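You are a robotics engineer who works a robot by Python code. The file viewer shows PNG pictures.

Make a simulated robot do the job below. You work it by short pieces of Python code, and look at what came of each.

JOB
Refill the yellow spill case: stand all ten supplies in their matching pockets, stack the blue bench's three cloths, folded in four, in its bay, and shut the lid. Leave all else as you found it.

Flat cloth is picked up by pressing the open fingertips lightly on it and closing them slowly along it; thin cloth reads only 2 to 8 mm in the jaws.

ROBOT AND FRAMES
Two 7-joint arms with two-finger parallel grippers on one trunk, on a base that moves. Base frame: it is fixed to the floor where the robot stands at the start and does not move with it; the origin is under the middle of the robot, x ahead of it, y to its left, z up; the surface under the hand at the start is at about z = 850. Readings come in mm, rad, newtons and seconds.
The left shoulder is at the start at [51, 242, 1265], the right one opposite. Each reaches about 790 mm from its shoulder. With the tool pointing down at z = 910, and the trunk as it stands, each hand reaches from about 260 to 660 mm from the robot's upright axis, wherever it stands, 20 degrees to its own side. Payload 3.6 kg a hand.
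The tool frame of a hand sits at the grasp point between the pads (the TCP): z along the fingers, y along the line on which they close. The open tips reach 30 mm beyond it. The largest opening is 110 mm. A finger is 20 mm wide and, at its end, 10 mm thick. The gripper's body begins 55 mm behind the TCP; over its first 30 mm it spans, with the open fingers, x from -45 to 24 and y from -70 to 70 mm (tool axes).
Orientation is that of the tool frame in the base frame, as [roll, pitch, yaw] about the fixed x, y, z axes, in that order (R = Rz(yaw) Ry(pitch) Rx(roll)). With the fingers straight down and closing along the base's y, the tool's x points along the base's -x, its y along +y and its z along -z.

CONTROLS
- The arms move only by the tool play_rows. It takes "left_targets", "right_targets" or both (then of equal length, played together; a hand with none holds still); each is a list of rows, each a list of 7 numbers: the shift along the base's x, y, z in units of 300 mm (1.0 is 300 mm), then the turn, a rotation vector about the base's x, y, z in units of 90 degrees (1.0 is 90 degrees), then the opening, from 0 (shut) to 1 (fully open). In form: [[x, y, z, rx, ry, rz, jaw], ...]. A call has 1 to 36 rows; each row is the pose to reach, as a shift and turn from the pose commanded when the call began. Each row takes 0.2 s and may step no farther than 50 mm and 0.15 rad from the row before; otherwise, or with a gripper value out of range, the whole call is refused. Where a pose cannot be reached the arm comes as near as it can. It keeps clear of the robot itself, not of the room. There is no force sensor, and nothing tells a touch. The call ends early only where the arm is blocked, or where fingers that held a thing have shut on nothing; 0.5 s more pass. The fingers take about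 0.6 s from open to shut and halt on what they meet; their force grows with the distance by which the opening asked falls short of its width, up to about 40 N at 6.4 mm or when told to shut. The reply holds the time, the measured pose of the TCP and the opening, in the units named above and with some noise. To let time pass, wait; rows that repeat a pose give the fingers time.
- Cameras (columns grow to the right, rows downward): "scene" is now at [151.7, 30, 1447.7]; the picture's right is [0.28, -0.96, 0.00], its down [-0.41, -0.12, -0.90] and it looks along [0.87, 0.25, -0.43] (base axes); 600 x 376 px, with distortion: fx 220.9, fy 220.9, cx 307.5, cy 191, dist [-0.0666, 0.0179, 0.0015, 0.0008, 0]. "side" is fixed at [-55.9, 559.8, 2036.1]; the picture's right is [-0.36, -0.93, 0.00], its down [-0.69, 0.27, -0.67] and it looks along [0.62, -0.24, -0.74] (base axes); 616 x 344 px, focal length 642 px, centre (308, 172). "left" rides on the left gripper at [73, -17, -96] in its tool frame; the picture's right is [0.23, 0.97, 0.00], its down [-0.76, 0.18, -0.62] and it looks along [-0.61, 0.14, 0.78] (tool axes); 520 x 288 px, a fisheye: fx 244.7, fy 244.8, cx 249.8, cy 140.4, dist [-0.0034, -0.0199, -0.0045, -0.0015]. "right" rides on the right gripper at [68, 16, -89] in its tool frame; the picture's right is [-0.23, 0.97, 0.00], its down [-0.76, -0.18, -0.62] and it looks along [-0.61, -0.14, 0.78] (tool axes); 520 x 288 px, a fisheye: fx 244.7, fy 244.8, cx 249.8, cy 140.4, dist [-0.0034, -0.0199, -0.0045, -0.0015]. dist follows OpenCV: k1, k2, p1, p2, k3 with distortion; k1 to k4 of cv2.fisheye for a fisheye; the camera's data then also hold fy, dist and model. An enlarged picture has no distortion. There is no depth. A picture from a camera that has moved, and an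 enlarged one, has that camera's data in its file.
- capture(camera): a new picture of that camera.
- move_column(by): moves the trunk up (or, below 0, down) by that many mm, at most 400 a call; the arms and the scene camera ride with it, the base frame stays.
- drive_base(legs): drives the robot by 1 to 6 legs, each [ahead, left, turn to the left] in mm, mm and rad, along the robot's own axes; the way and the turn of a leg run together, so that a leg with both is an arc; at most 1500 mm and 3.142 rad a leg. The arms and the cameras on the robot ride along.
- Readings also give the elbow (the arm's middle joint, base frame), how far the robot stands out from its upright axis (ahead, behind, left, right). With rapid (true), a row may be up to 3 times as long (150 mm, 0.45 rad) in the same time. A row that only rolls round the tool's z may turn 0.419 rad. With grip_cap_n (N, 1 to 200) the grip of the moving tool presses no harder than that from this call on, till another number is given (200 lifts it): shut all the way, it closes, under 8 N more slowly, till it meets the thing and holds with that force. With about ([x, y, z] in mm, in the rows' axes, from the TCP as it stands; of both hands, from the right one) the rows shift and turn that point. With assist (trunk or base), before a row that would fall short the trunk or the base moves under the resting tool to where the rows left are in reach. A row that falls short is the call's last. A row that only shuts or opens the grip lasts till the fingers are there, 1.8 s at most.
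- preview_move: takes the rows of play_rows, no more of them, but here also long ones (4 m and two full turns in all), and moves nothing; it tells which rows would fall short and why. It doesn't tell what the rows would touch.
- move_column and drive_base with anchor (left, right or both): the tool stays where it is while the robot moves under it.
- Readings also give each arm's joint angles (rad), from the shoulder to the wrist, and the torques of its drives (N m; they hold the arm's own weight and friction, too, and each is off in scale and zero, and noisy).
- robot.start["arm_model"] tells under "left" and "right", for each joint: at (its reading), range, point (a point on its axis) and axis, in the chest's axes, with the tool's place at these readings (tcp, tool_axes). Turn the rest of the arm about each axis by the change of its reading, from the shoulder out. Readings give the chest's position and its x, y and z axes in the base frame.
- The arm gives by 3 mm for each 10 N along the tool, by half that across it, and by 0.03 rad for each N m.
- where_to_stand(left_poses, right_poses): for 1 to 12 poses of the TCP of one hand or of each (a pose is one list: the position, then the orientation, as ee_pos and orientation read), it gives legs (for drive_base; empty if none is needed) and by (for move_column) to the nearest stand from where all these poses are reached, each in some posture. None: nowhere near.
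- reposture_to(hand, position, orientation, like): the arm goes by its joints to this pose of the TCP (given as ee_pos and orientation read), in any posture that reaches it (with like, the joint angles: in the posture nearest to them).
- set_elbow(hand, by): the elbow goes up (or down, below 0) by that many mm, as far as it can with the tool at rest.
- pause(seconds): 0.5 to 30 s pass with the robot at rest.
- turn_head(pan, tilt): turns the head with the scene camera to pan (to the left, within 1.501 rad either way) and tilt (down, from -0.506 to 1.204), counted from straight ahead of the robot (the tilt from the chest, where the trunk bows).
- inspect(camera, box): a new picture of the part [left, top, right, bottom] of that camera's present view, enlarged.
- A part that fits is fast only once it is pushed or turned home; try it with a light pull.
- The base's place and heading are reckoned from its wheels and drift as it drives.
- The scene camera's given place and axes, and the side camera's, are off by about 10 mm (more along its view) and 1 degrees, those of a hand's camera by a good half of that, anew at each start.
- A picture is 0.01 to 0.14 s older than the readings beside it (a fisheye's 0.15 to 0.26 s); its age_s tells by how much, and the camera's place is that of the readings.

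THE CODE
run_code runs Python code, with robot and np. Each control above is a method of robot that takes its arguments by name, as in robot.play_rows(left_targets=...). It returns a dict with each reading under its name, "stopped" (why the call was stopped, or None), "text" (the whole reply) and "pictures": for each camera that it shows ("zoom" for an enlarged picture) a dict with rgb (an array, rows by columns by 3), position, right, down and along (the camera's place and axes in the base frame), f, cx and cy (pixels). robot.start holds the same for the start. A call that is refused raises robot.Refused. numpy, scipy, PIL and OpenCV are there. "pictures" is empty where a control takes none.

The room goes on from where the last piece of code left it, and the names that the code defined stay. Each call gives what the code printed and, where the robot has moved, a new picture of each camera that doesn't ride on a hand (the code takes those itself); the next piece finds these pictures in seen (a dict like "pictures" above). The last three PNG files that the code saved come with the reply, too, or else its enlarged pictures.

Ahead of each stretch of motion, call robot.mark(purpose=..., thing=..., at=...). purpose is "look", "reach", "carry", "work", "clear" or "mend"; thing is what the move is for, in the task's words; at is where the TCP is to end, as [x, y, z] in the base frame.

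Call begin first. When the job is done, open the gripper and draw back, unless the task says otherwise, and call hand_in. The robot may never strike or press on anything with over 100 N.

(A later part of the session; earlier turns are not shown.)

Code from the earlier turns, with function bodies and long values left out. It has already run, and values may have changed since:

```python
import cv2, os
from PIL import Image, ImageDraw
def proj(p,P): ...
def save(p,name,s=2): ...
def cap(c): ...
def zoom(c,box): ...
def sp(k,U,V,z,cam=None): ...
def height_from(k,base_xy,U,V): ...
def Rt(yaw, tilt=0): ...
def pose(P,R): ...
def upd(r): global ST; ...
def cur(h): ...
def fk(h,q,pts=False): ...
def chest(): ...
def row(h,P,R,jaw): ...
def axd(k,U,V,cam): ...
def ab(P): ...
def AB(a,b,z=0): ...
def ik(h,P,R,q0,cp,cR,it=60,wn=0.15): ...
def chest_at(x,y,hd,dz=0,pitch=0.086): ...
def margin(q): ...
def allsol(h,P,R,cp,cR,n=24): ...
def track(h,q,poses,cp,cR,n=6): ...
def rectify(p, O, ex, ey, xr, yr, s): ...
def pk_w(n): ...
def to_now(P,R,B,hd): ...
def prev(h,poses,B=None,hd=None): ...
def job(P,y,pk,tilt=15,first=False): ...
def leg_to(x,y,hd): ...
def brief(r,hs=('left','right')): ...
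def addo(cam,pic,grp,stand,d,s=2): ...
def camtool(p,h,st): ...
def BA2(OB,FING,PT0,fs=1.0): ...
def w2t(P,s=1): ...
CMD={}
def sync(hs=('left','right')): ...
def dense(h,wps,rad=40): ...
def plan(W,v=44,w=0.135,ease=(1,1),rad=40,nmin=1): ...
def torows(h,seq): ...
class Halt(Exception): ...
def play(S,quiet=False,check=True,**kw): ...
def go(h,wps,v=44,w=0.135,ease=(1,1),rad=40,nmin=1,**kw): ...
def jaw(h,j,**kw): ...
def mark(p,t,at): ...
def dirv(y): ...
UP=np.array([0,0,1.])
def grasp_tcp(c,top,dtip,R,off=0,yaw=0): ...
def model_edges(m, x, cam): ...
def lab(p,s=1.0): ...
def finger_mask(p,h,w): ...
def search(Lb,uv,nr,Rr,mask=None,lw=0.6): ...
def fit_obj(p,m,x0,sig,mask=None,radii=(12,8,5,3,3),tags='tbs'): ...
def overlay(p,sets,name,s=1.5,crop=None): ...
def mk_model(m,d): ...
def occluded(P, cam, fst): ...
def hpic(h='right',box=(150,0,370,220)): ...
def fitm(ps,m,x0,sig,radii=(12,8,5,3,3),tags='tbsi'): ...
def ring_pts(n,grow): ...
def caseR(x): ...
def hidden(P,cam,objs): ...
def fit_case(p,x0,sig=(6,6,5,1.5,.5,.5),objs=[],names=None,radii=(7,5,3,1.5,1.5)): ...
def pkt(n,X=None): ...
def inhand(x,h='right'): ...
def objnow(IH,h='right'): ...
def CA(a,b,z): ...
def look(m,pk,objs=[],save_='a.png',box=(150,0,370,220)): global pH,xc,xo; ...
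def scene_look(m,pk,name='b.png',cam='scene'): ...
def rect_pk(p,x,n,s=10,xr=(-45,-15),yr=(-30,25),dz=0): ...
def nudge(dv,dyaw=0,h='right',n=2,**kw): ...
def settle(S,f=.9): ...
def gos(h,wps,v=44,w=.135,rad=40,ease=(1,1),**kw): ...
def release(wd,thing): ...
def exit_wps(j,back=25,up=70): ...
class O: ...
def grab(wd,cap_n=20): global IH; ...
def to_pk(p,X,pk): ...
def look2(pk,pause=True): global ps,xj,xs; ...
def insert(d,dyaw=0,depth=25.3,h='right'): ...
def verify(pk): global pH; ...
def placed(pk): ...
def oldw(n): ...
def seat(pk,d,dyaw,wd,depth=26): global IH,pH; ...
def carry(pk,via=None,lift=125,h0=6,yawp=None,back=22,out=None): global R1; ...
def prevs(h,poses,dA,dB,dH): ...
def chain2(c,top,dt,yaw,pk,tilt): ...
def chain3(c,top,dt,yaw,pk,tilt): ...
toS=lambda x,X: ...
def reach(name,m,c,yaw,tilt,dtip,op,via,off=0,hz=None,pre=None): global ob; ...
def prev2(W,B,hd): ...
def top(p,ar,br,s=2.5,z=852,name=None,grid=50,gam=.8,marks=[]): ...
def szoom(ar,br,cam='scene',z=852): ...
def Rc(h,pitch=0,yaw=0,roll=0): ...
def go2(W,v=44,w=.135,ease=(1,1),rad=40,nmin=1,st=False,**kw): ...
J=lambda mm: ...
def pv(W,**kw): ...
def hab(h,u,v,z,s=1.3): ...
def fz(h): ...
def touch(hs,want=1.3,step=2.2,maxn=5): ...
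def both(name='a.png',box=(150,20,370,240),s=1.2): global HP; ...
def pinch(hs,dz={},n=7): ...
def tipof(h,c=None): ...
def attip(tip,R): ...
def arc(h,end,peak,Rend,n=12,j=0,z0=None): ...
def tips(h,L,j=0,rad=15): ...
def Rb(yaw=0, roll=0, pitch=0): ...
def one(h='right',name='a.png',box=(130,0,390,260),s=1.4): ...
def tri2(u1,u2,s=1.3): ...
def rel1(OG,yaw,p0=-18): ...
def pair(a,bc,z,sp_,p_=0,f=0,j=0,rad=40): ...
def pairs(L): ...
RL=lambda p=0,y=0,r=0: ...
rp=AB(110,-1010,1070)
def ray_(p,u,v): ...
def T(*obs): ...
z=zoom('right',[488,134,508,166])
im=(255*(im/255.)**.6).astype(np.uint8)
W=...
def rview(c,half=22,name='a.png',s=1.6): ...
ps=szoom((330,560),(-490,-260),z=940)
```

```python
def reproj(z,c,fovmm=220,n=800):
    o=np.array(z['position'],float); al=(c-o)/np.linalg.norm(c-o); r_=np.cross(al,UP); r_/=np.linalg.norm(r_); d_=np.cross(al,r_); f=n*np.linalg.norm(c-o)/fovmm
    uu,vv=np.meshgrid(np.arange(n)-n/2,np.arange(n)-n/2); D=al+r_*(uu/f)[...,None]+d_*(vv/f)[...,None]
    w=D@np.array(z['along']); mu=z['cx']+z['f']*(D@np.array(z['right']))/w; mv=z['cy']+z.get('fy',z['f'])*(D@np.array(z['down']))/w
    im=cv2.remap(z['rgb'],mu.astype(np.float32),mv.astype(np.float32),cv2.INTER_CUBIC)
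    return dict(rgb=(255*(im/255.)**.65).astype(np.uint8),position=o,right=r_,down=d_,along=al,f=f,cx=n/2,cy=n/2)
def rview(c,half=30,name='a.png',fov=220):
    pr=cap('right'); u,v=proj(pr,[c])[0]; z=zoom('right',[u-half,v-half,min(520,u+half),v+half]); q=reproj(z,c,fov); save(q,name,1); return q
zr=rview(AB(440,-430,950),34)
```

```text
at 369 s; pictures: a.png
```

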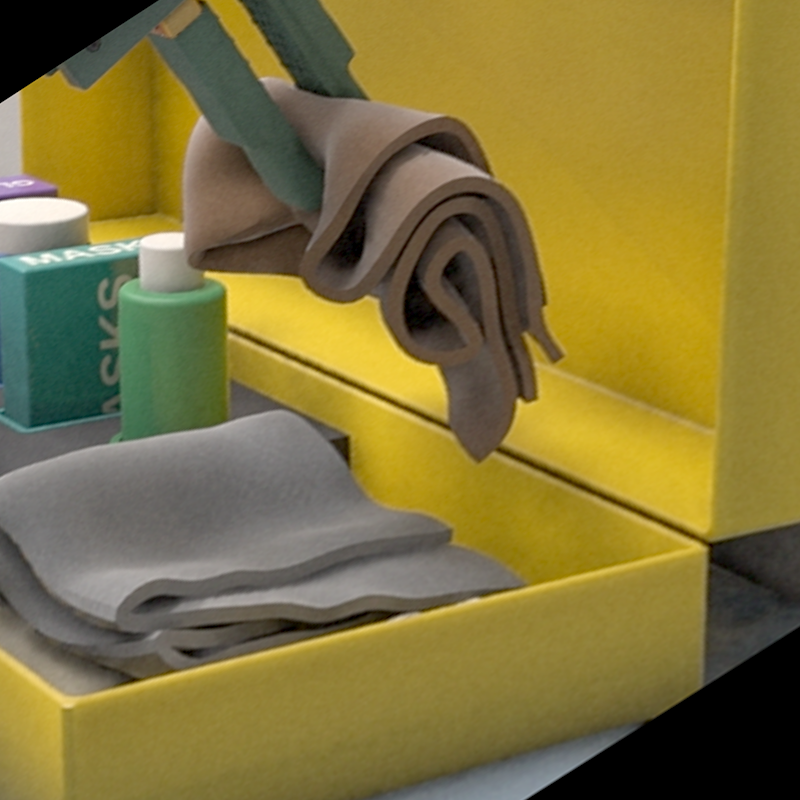

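```python
for n,(a,b) in dict(L4=((480,460),(528,222)),L3=((530,400),(535,165)),L2=((558,358),(552,135)),lowloop=((430,362),(493,196)),uploop=((340,300),(420,198)),nearleft=((192,268),(213,215)),greyL2=((525,585),(598,272)),greyL1=((452,535),(525,268)),greyFL=((290,412),(315,261)),casecorner=((706,543),(668,184))).items():
    print(n,T((zr,*a,1),(ps,*b,1.2)))
```

```text
L4 (array([ 471.3, -415. ,  917.7]), array([7.6, 7.6]))
L3 (array([ 484.8, -421.9,  935.9]), array([6.6, 6.6]))
L2 (array([ 485. , -434.4,  951. ]), array([6.8, 6.8]))
lowloop (array([ 452.2, -415.9,  949.4]), array([8.6, 8.6]))
uploop (array([ 433.8, -397.3,  965.8]), array([9., 9.]))
nearleft (array([ 434.6, -313.2,  959.5]), array([7.4, 7.4]))
greyL2 (array([ 474.1, -433.8,  884.5]), array([7.6, 7.6]))
greyL1 (array([ 469. , -405.1,  892.8]), array([7., 7.]))
greyFL (array([ 462.2, -323.2,  910.5]), array([8.5, 8.5]))
casecorner (array([ 516.4, -463.4,  897.6]), array([7.5, 7.5]))
at 369 s; pictures: none, as the robot has not moved
```

```python
mark('carry','brown cloth',attip(AB(400,-366,905),RL(1)))
pth=[(456,-367,985,37),(451,-367,971,35),(436,-367,961,27),(419,-367,952,16),(405,-367,944,6),(399,-367,937,1)]
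W={'left':tips('left',[(a,b,z,RL(p)) for a,b,z,p in pth],0,8)}
print(pv(W,v=18,w=.11))
go2(W,v=18,w=.11,st=True)
robot.pause(seconds=0.6)
zr=rview(AB(420,-430,920),34)
ps=szoom((300,540),(-490,-260),z=910); save(ps,'b.png',1.2)
one('left','c.png',box=(110,0,410,260))
```

```text
(9, 'every row is in reach')
t=371.6 stopped=None
 left [738.1, 386.6, 967.9] [3.114, -0.003, 1.702] w=12.9 q=[1.27, 0.44, -0.98, 0.75, 1.63, -1.88, -0.76] elb=[443.0, 383.0, 1171.0]
at 372 s; pictures: scene, side, a.png, b.png, c.png
```

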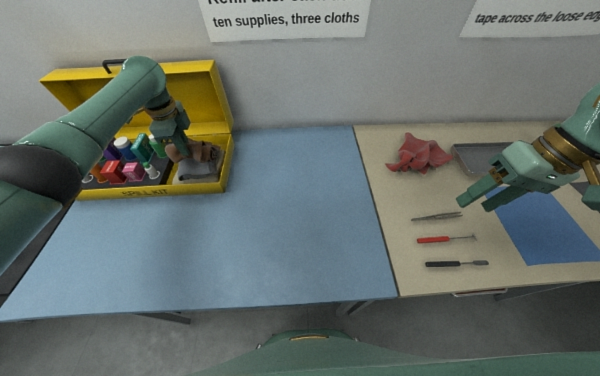

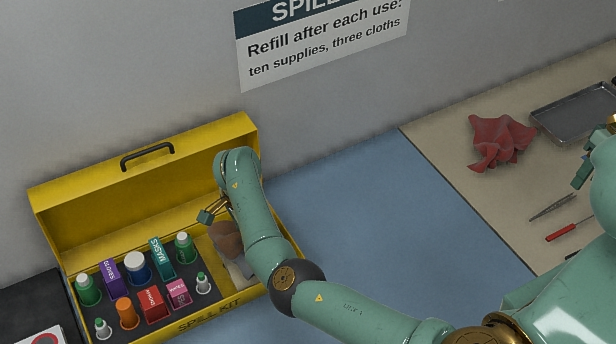

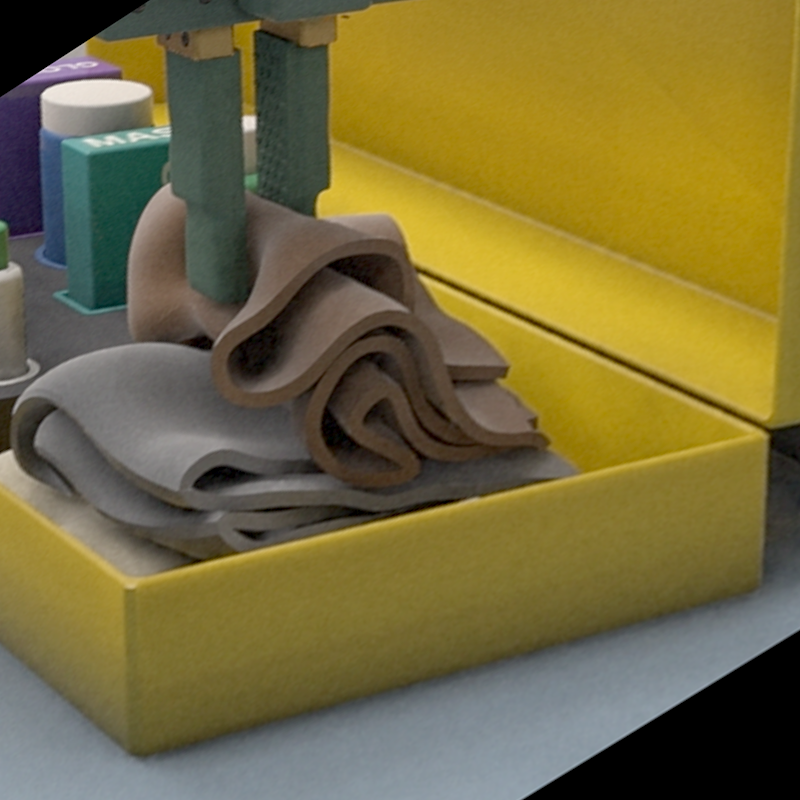

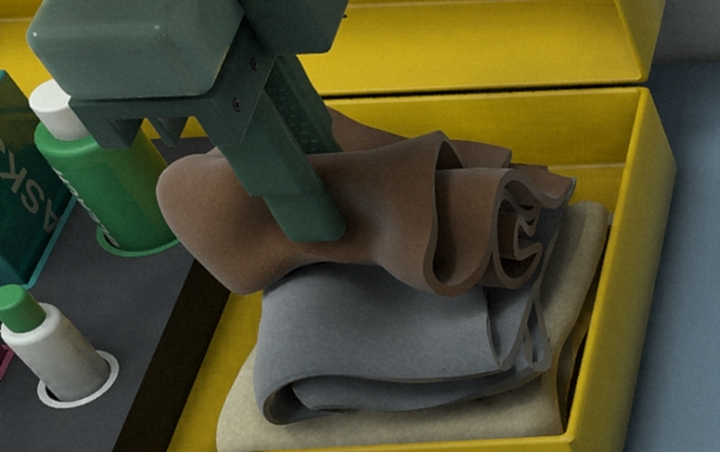

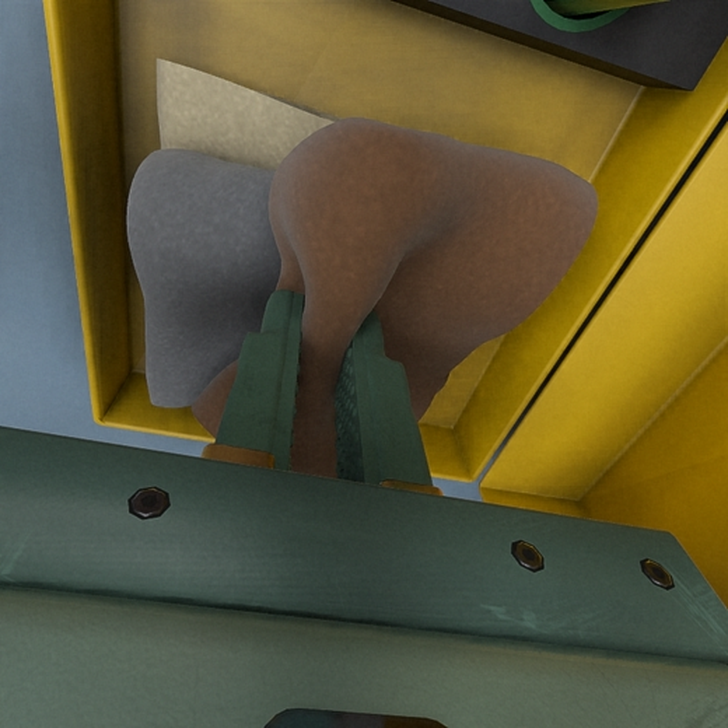

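```python
pth=[(392,-368,950,0),(372,-368,953,-4),(362,-368,944,-5),(364,-368,932,-4),(380,-368,924,-2),(396,-368,917,1)]
W={'left':tips('left',[(a,b,z,RL(p)) for a,b,z,p in pth],0,6)}
print(pv(W,v=14,w=.11))
S=plan(W,v=14,w=.11)
k=int(np.argmin([np.linalg.norm(tipof('left',x[:2])-AB(362,-368,944)) for x in S['left']]))
play({'left':S['left'][:k+1]}); Srest={'left':S['left'][k+1:]}
robot.pause(seconds=0.5)
zr=rview(AB(410,-430,920),34)
ps=szoom((300,540),(-490,-260),z=910); save(ps,'b.png',1.2)
print(np.round(ab(tipof('left')),1),tipof('left')[2])
```

```text
(8, 'every row is in reach')
t=373.4 stopped=None
 left [705.3, 381.8, 971.6] [-3.06, 0.002, 1.702] w=12.9 q=[1.23, 0.5, -0.98, 0.88, 1.78, -2.09, -0.59] elb=[431.0, 399.0, 1164.0]
[ 362.8 -368. ] 940.9888972460499
at 374 s; pictures: scene, side, a.png, b.png
```

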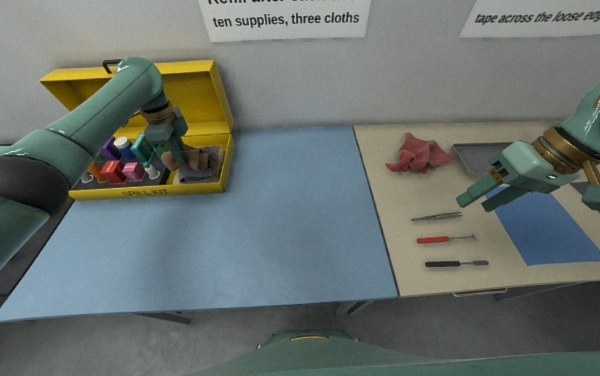

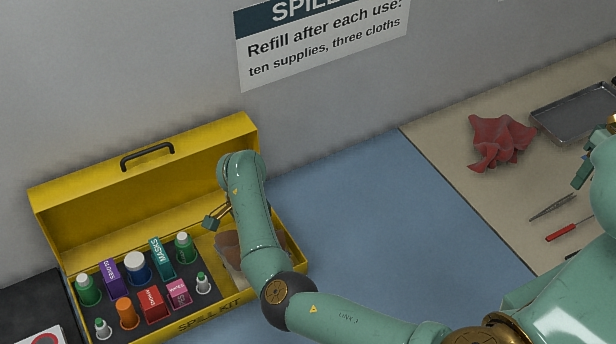

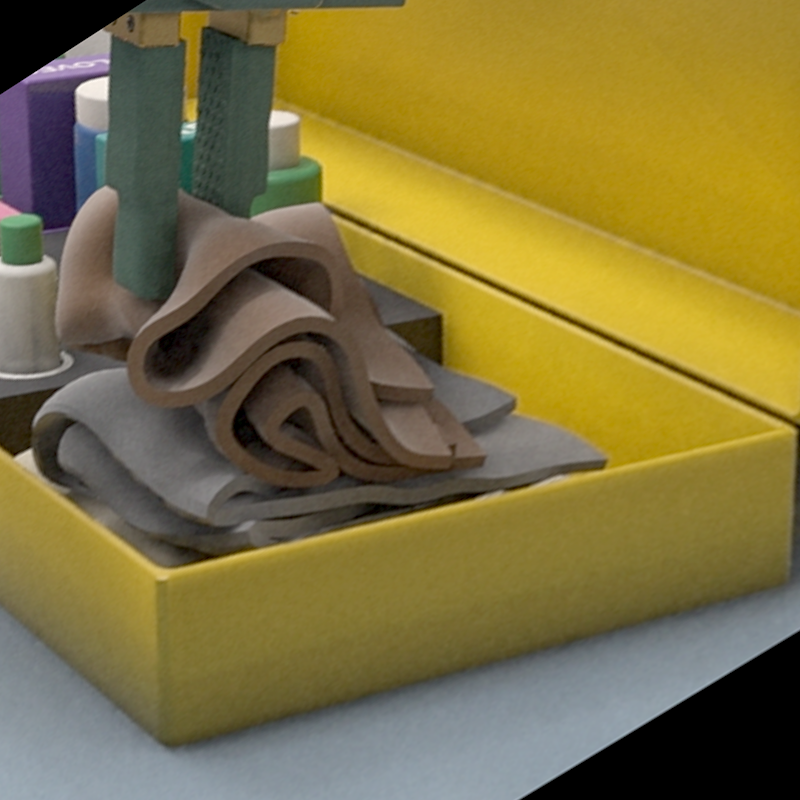

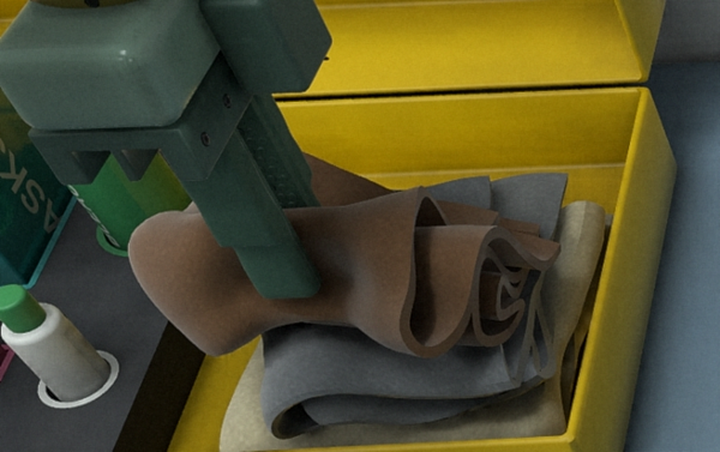

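```python
pth=[(366,-368,932,-4),(382,-368,924,-2),(402,-368,919,2),(412,-368,918,4)]
W={'left':tips('left',[(a,b,z,RL(p)) for a,b,z,p in pth],0,6)}
go2(W,v=13,w=.11,st=True)
robot.pause(seconds=0.5)
zr=rview(AB(410,-430,920),34)
ps=szoom((300,540),(-490,-260),z=910); save(ps,'b.png',1.2)
one('left','c.png',box=(110,0,410,260))
```

```text
t=375.4 stopped=None
 left [748.7, 386.5, 950.0] [3.081, 0.003, 1.7] w=12.9 q=[1.26, 0.39, -0.96, 0.64, 1.54, -1.77, -0.87] elb=[450.0, 369.0, 1168.0]
at 376 s; pictures: scene, side, a.png, b.png, c.png
```

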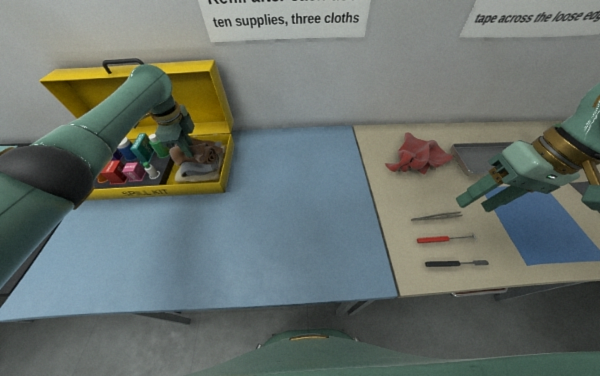

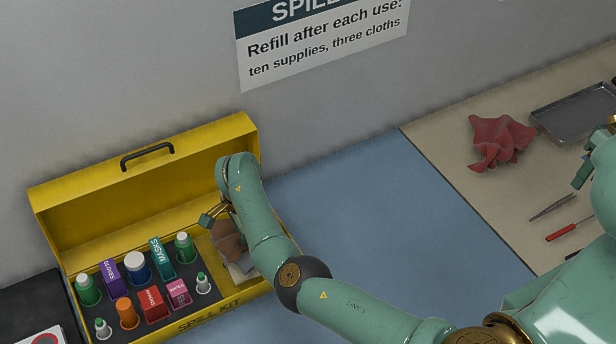

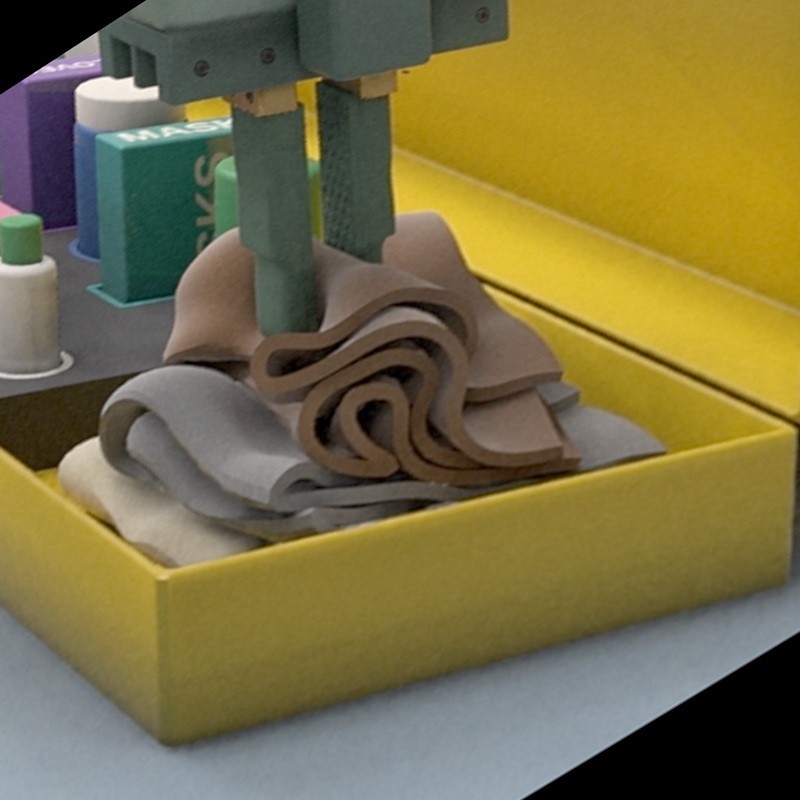

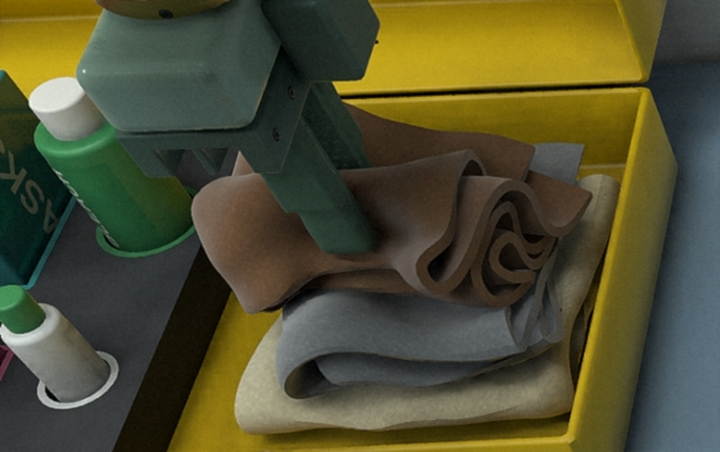

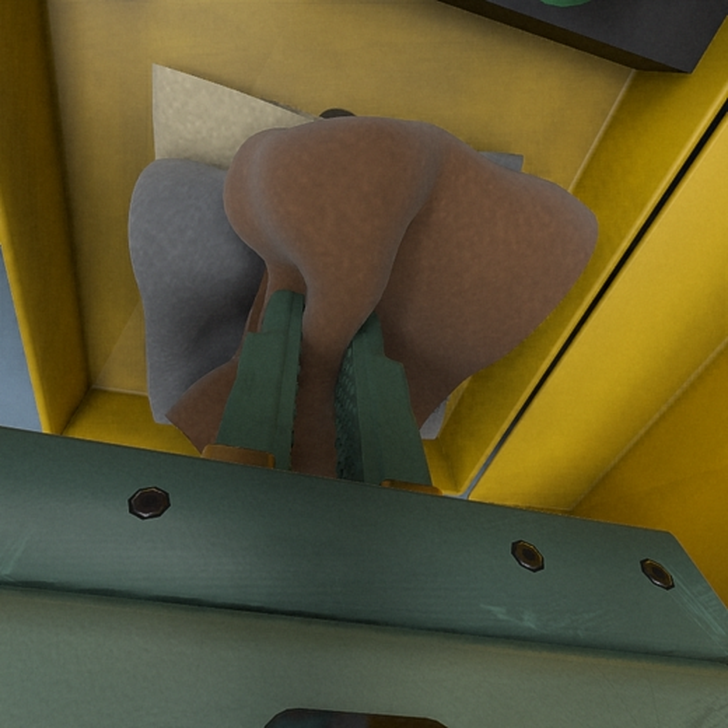

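```python
mark('mend','brown cloth',attip(AB(185,-490,912),RL(0)))
pth=[(408,-368,950,6),(400,-372,1005,14),(300,-450,1015,26),(240,-490,975,34),(232,-490,940,33),(214,-490,929,22),(197,-490,920,10),(184,-490,913,0)]
W={'left':tips('left',[(a,b,z,RL(p)) for a,b,z,p in pth],0,20)}
print(pv(W,v=30,w=.12))
go2(W,v=30,w=.12,st=True)
robot.pause(seconds=0.5)
zr=rview(AB(205,-550,885),40)
ps=szoom((100,310),(-600,-380),z=880); save(ps,'b.png',1.2)
```

```text
(18, 'every row is in reach')
t=380.2 stopped=None
 left [540.7, 236.3, 943.6] [3.14, 0.0, 1.703] w=11.8 q=[1.01, 0.77, -1.21, 1.97, 1.78, -2.0, 0.2] elb=[357.0, 460.0, 1128.0]
at 381 s; pictures: scene, side, a.png, b.png
```

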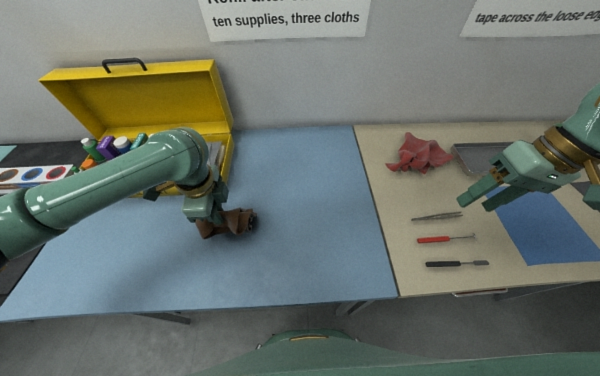

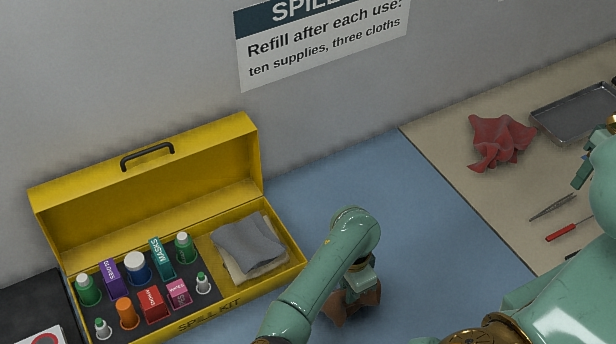

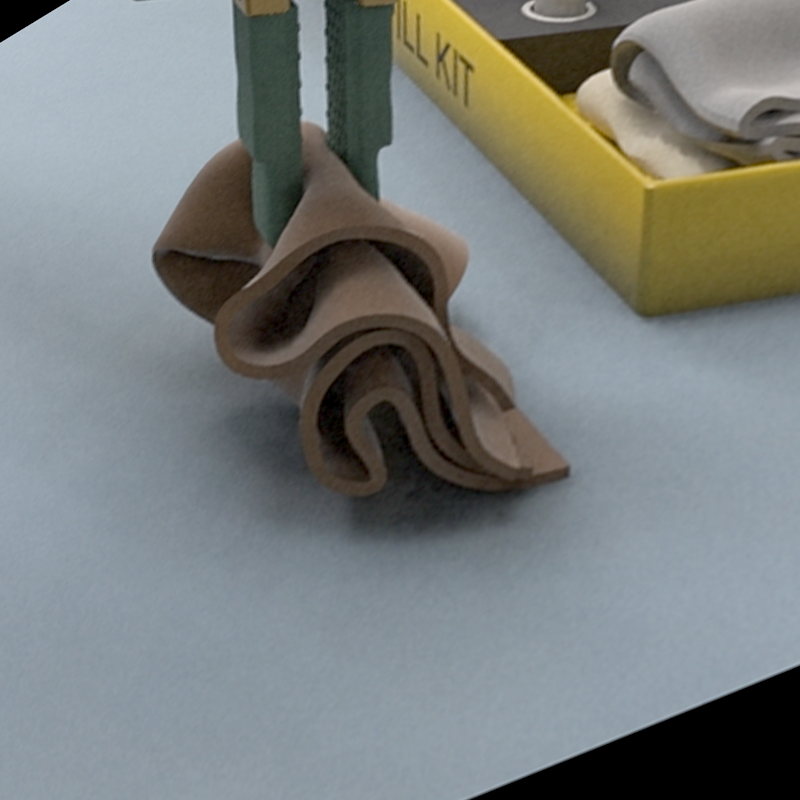

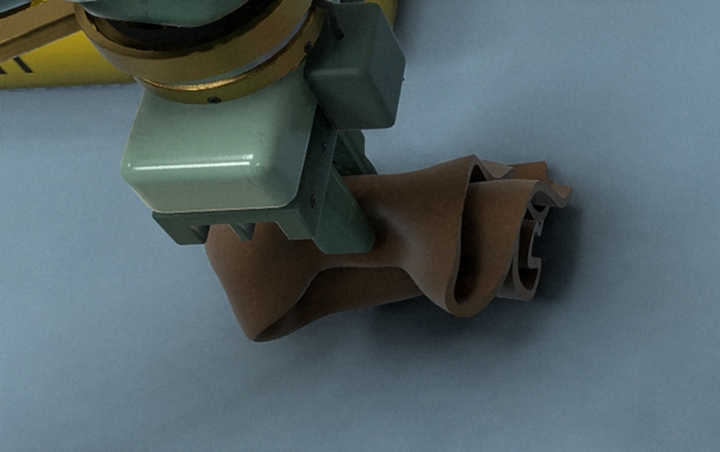

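```python
P0=CMD['left'][0]
play({'left':[(P0-UP*4,RL(),J(45)),(P0-UP*4,RL(),J(80)),(P0+UP*12,RL(),J(80))]})
robot.pause(seconds=0.8)
zr=rview(AB(195,-550,875),40)
ps=szoom((80,310),(-600,-380),z=870); save(ps,'b.png',1.2)
```

```text
t=382.0 stopped=None
 left [541.1, 236.2, 955.1] [3.138, 0.0, 1.703] w=79.8 q=[1.04, 0.78, -1.22, 1.99, 1.82, -2.02, 0.22] elb=[360.0, 462.0, 1135.0]
Traceback (most recent call last):
  File "code148", line 4, in <module>
    zr=rview(AB(195,-550,875),40)
  File "code142", line 8, in rview
    pr=cap('right'); u,v=proj(pr,[c])[0]; z=zoom('right',[u-half,v-half,min(520,u+half),v+half]); q=reproj(z,c,fov); save(q,name,1); return q
                                            ~~~~^^^^^^^^^^^^^^^^^^^^^^^^^^^^^^^^^^^^^^^^^^^^^^^^
  File "code2", line 46, in zoom
    r=robot.inspect(camera=c,box=[float(b) for b in box]); return r['pictures']['zoom']
Refused: -0.560076425342487 is not a number from 0 to 288
at 383 s; pictures: scene, side
```

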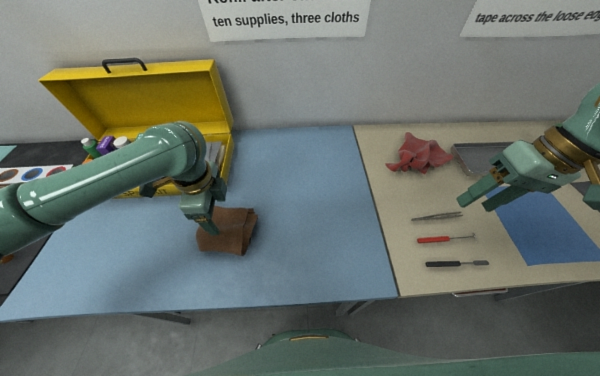

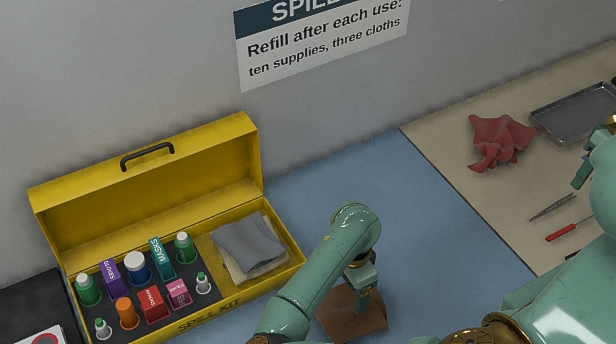

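```python
def rview(c,half=30,name='a.png',fov=220):
    pr=cap('right'); u,v=proj(pr,[c])[0]; z=zoom('right',[max(0,u-half),max(0,v-half),min(520,u+half),min(288,v+half)]); q=reproj(z,c,fov); save(q,name,1); return q
zr=rview(AB(185,-550,870),44)
ps=szoom((60,310),(-610,-380),z=865); top(ps,(60,310),(-610,-380),s=3,z=865,name='b.png')
one('left','c.png',box=(110,0,410,260))
```

```text
at 383 s; pictures: a.png, b.png, c.png
```

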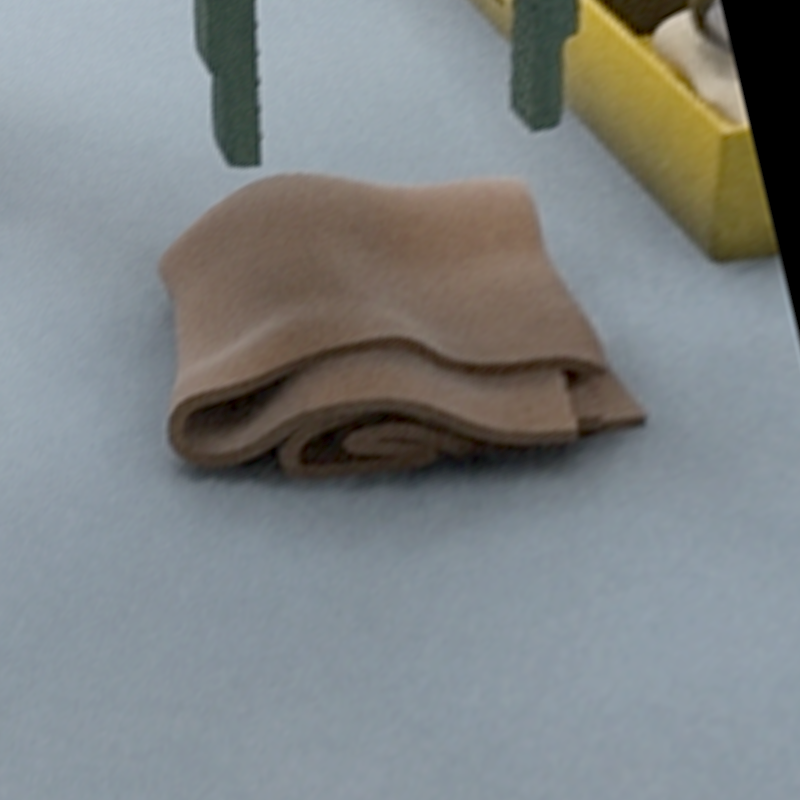

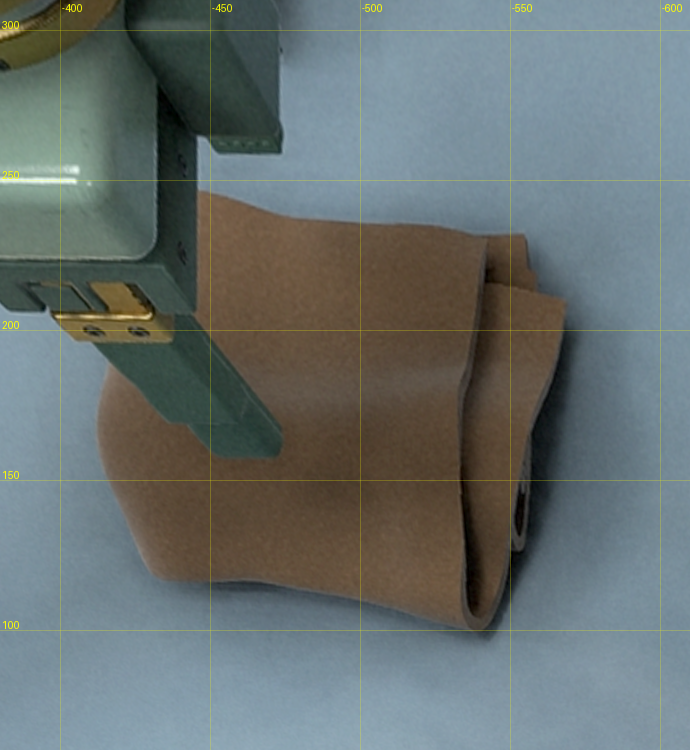

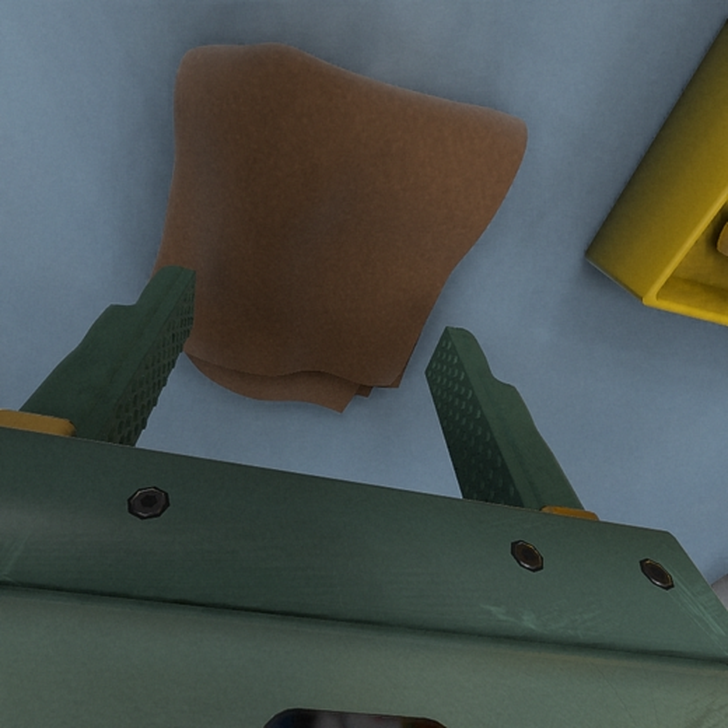

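```python
for u,v,z in [(185,50,860),(270,43,878),(370,82,868),(440,100,866),(525,125,866),(400,387,862),(345,412,860),(190,355,866),(455,270,866)]: print((u,v),np.round(hab('left',u,v,z,1.4),1))
RQ=lambda p=0,y=0: Rc('right',p,y)     # closing along a, camera to the right
print(np.round((RQ()*Rb().inv()).as_rotvec(degrees=True),1))
L=[(AB(185,-478,950),RL(0,45),J(70)),(AB(185,-476,893),Rb(),J(70)),(AB(200,-470,1030),Rb(10),0),(AB(300,-420,1040),RQ(15,-40),0)]
L+=[(attip(AB(a,-380,z),RQ(p)),RQ(p),0) for a,z,p in [(440,1005,30),(440,980,30),(420,950,24),(400,925,12),(392,903,4),(380,903,4),(380,960,10)]]
print(robot.preview_move(left_targets=torows('left',L))['text'][:500])
print(robot.start['arm_model']['left'].keys() if isinstance(robot.start['arm_model']['left'],dict) else '')
```

```text
(185, 50) [ 122.8 -430.4]
(270, 43) [ 152.5 -421.7]
(370, 82) [ 186.3 -423.9]
(440, 100) [ 212.  -423.1]
(525, 125) [ 245.1 -422.9]
(400, 387) [ 242.2 -549.2]
(345, 412) [ 218.1 -574.9]
(190, 355) [ 131.  -551.5]
(455, 270) [ 242.7 -479.6]
[ 0. -0. 90.]
every row is in reach
dict_keys(['at', 'range', 'point', 'axis', 'slides', 'tcp', 'tool_axes'])
at 383 s; pictures: scene, side
```

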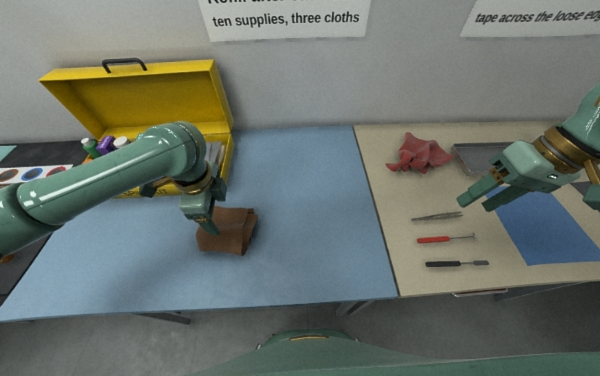

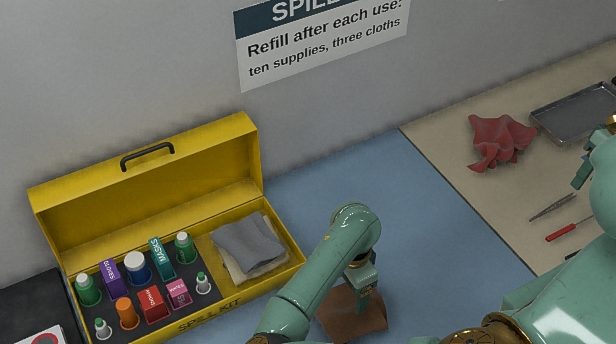

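```python
mark('mend','brown cloth',AB(188,-470,892))
go2({'left':[(AB(186,-480,948),RL(0,50),J(74),15),(AB(188,-470,930),Rb(),J(70),10),(AB(188,-470,895),Rb(),J(70))]},v=30,w=.14,quiet=True)
play({'left':[(AB(188,-470,892.5),Rb(),J(70))]},quiet=True)
touch(['left'],want=3.0)
one('left','c.png',box=(110,0,410,260))
try: pinch(['left'],n=9)
except Halt as e: print(e)
robot.pause(seconds=0.5)
zr=rview(AB(185,-520,875),44)
one('left','b.png',box=(110,0,410,260))
```

```text
{'left': (np.float64(892.5), np.float64(3.2), [7.2, 5.6, 3.7, 1.5])}
t=390.9 stopped=None
 left [542.8, 255.6, 895.9] [-3.136, 0.002, -3.005] w=17.5 q=[0.99, 0.8, -1.31, 1.87, 1.62, -1.78, 1.6] elb=[346.0, 466.0, 1126.0]
at 391 s; pictures: scene, side, c.png, a.png, b.png
```

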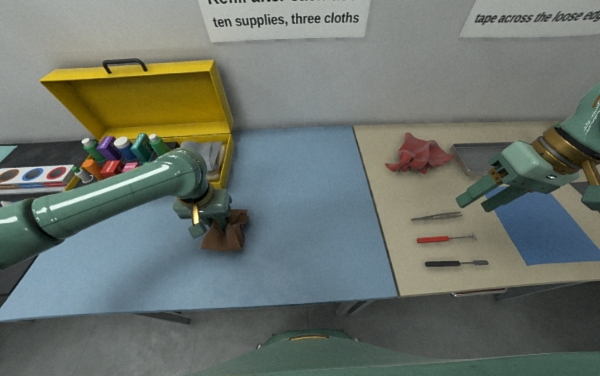

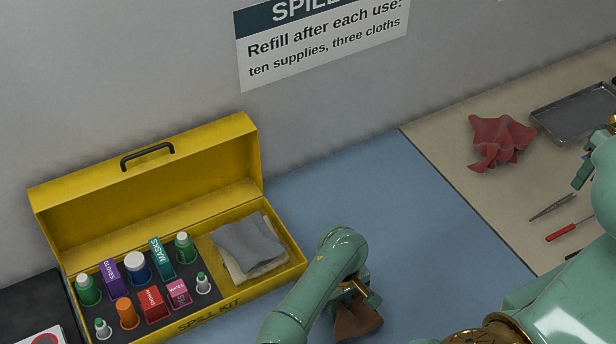

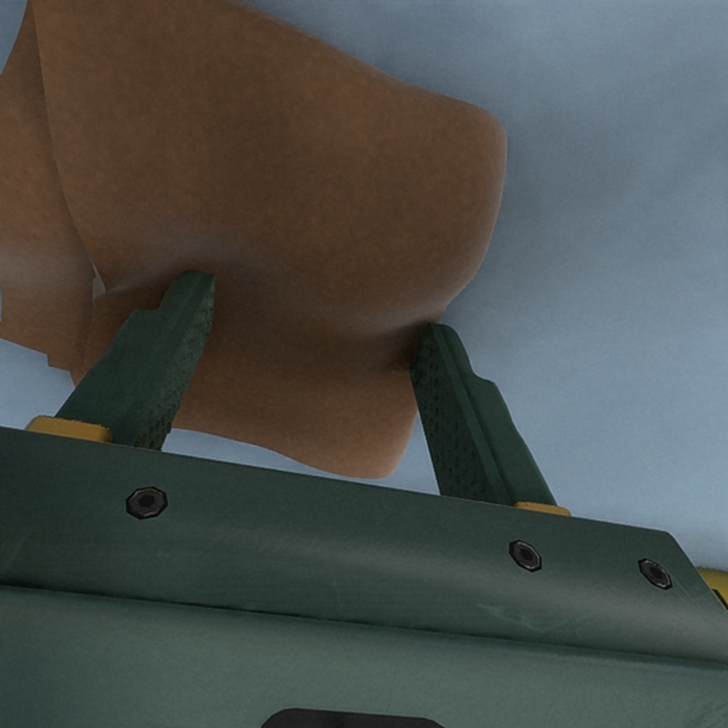

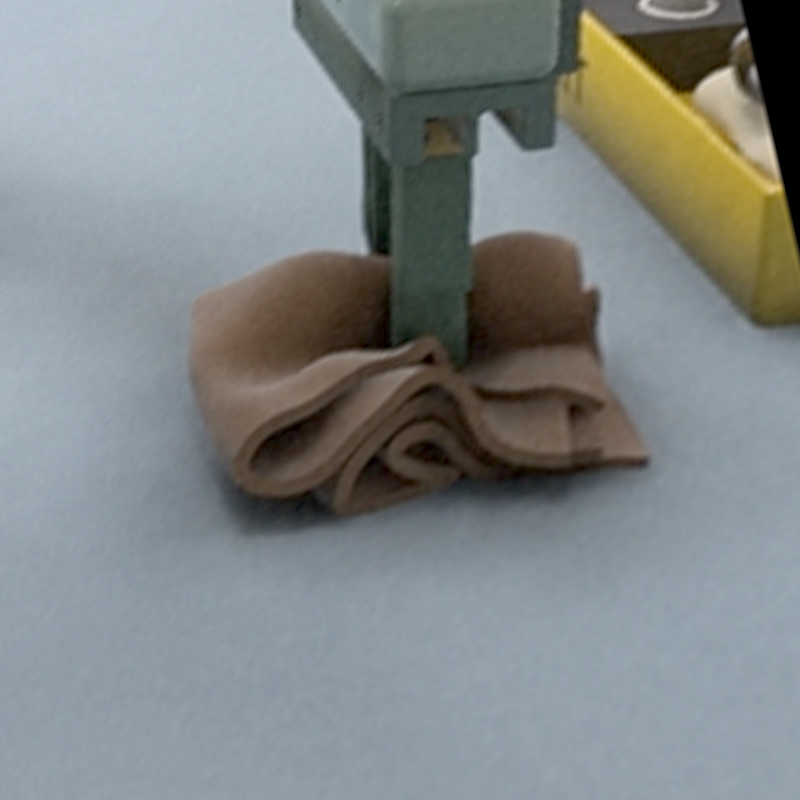

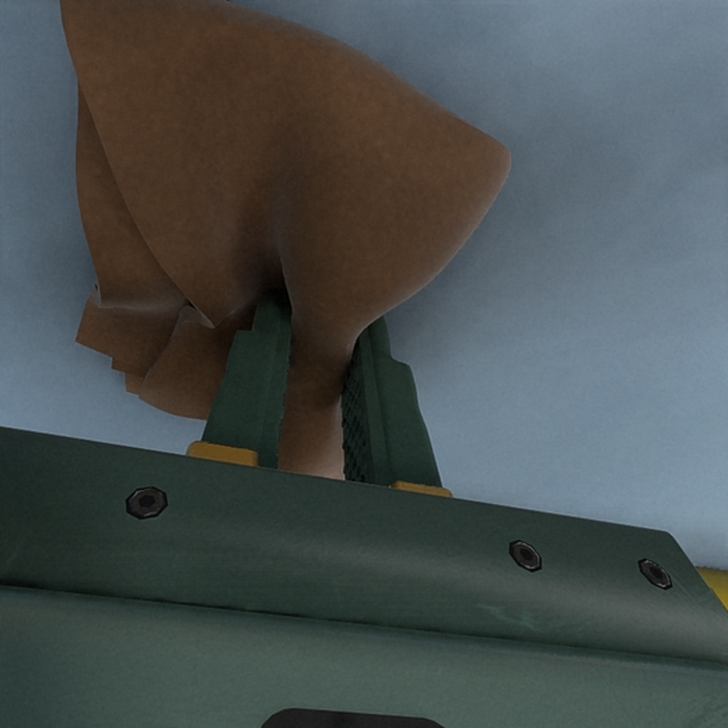

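```python
mark('carry','brown cloth',attip(AB(392,-380,903),RQ(4)))
go2({'left':tips('left',[(188,-472,910,Rb()),(192,-470,960,Rb(5)),(205,-465,1000,Rb(20))],0,20)},v=30,st=True)
robot.pause(seconds=0.6)
zr=rview(AB(205,-480,965),50)
ps=szoom((110,310),(-580,-380),z=950); save(ps,'b.png',1.2)
one('left','c.png',box=(110,0,410,260))
```

```text
t=393.9 stopped=None
 left [558.6, 264.7, 1030.1] [-3.138, 0.002, -2.667] w=17.1 q=[1.35, 0.87, -1.34, 1.98, 2.05, -2.01, 2.1] elb=[368.0, 483.0, 1206.0]
at 395 s; pictures: scene, side, a.png, b.png, c.png
```

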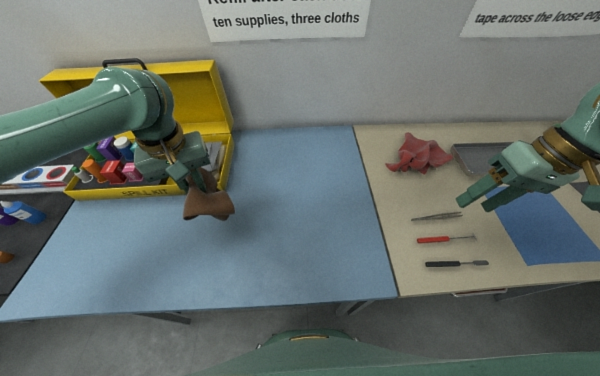

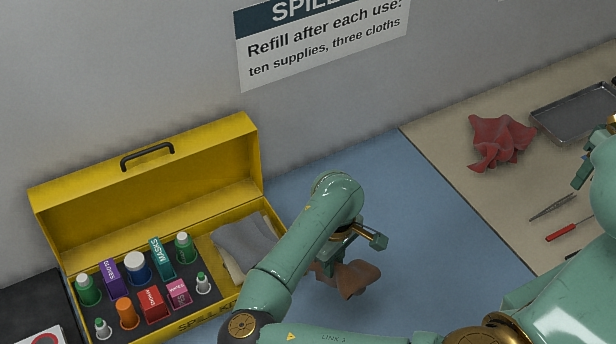

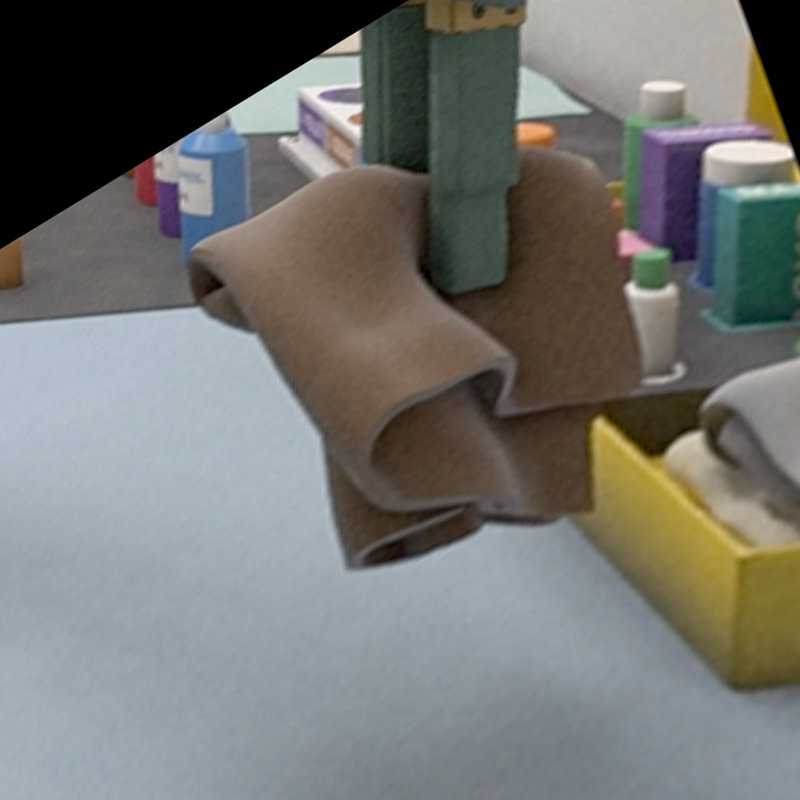

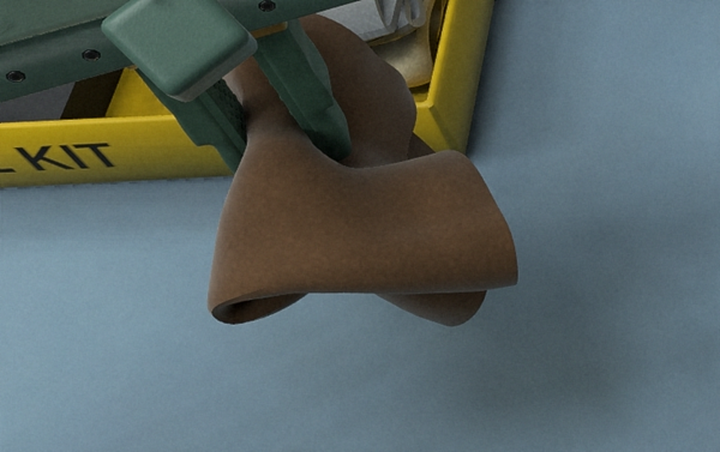

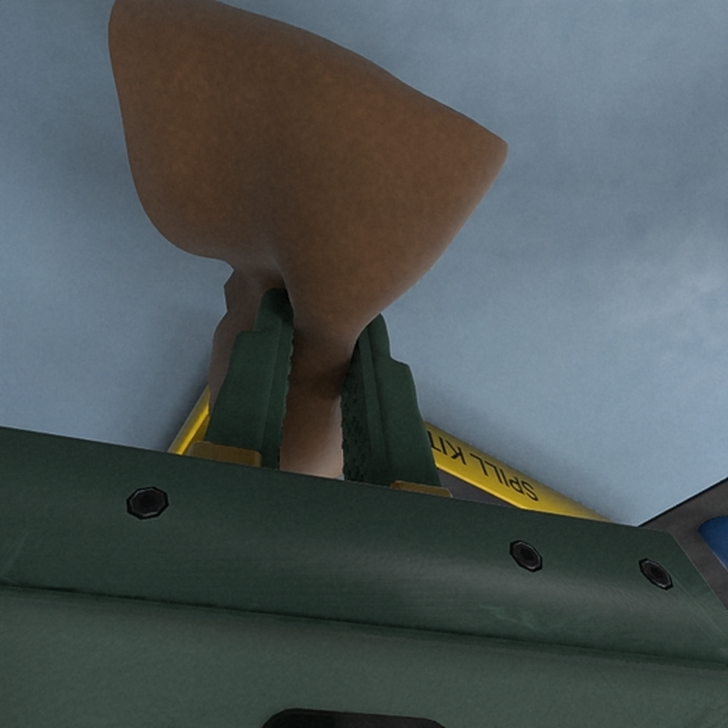

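```python
W={'left':tips('left',[(290,-425,1025,RQ(14,-38)),(390,-388,1025,RQ(28,-5)),(425,-380,1010,RQ(32))],0,35)}
print(pv(W,v=34,w=.12))
go2(W,v=34,w=.12,st=True)
robot.pause(seconds=0.6)
zr=rview(AB(440,-410,955),36)
ps=szoom((330,560),(-490,-260),z=940); save(ps,'b.png',1.2)
pd=szoom((330,560),(-490,-260),'side',z=950); save(pd,'c.png',1.5)
```

```text
(13, 'every row is in reach')
t=397.6 stopped=None
 left [749.8, 375.3, 1035.2] [-2.59, 0.007, -1.437] w=16.3 q=[1.25, 0.78, -1.15, 1.44, 1.35, -1.43, 2.63] elb=[381.0, 466.0, 1182.0]
at 398 s; pictures: scene, side, a.png, b.png, c.png
```

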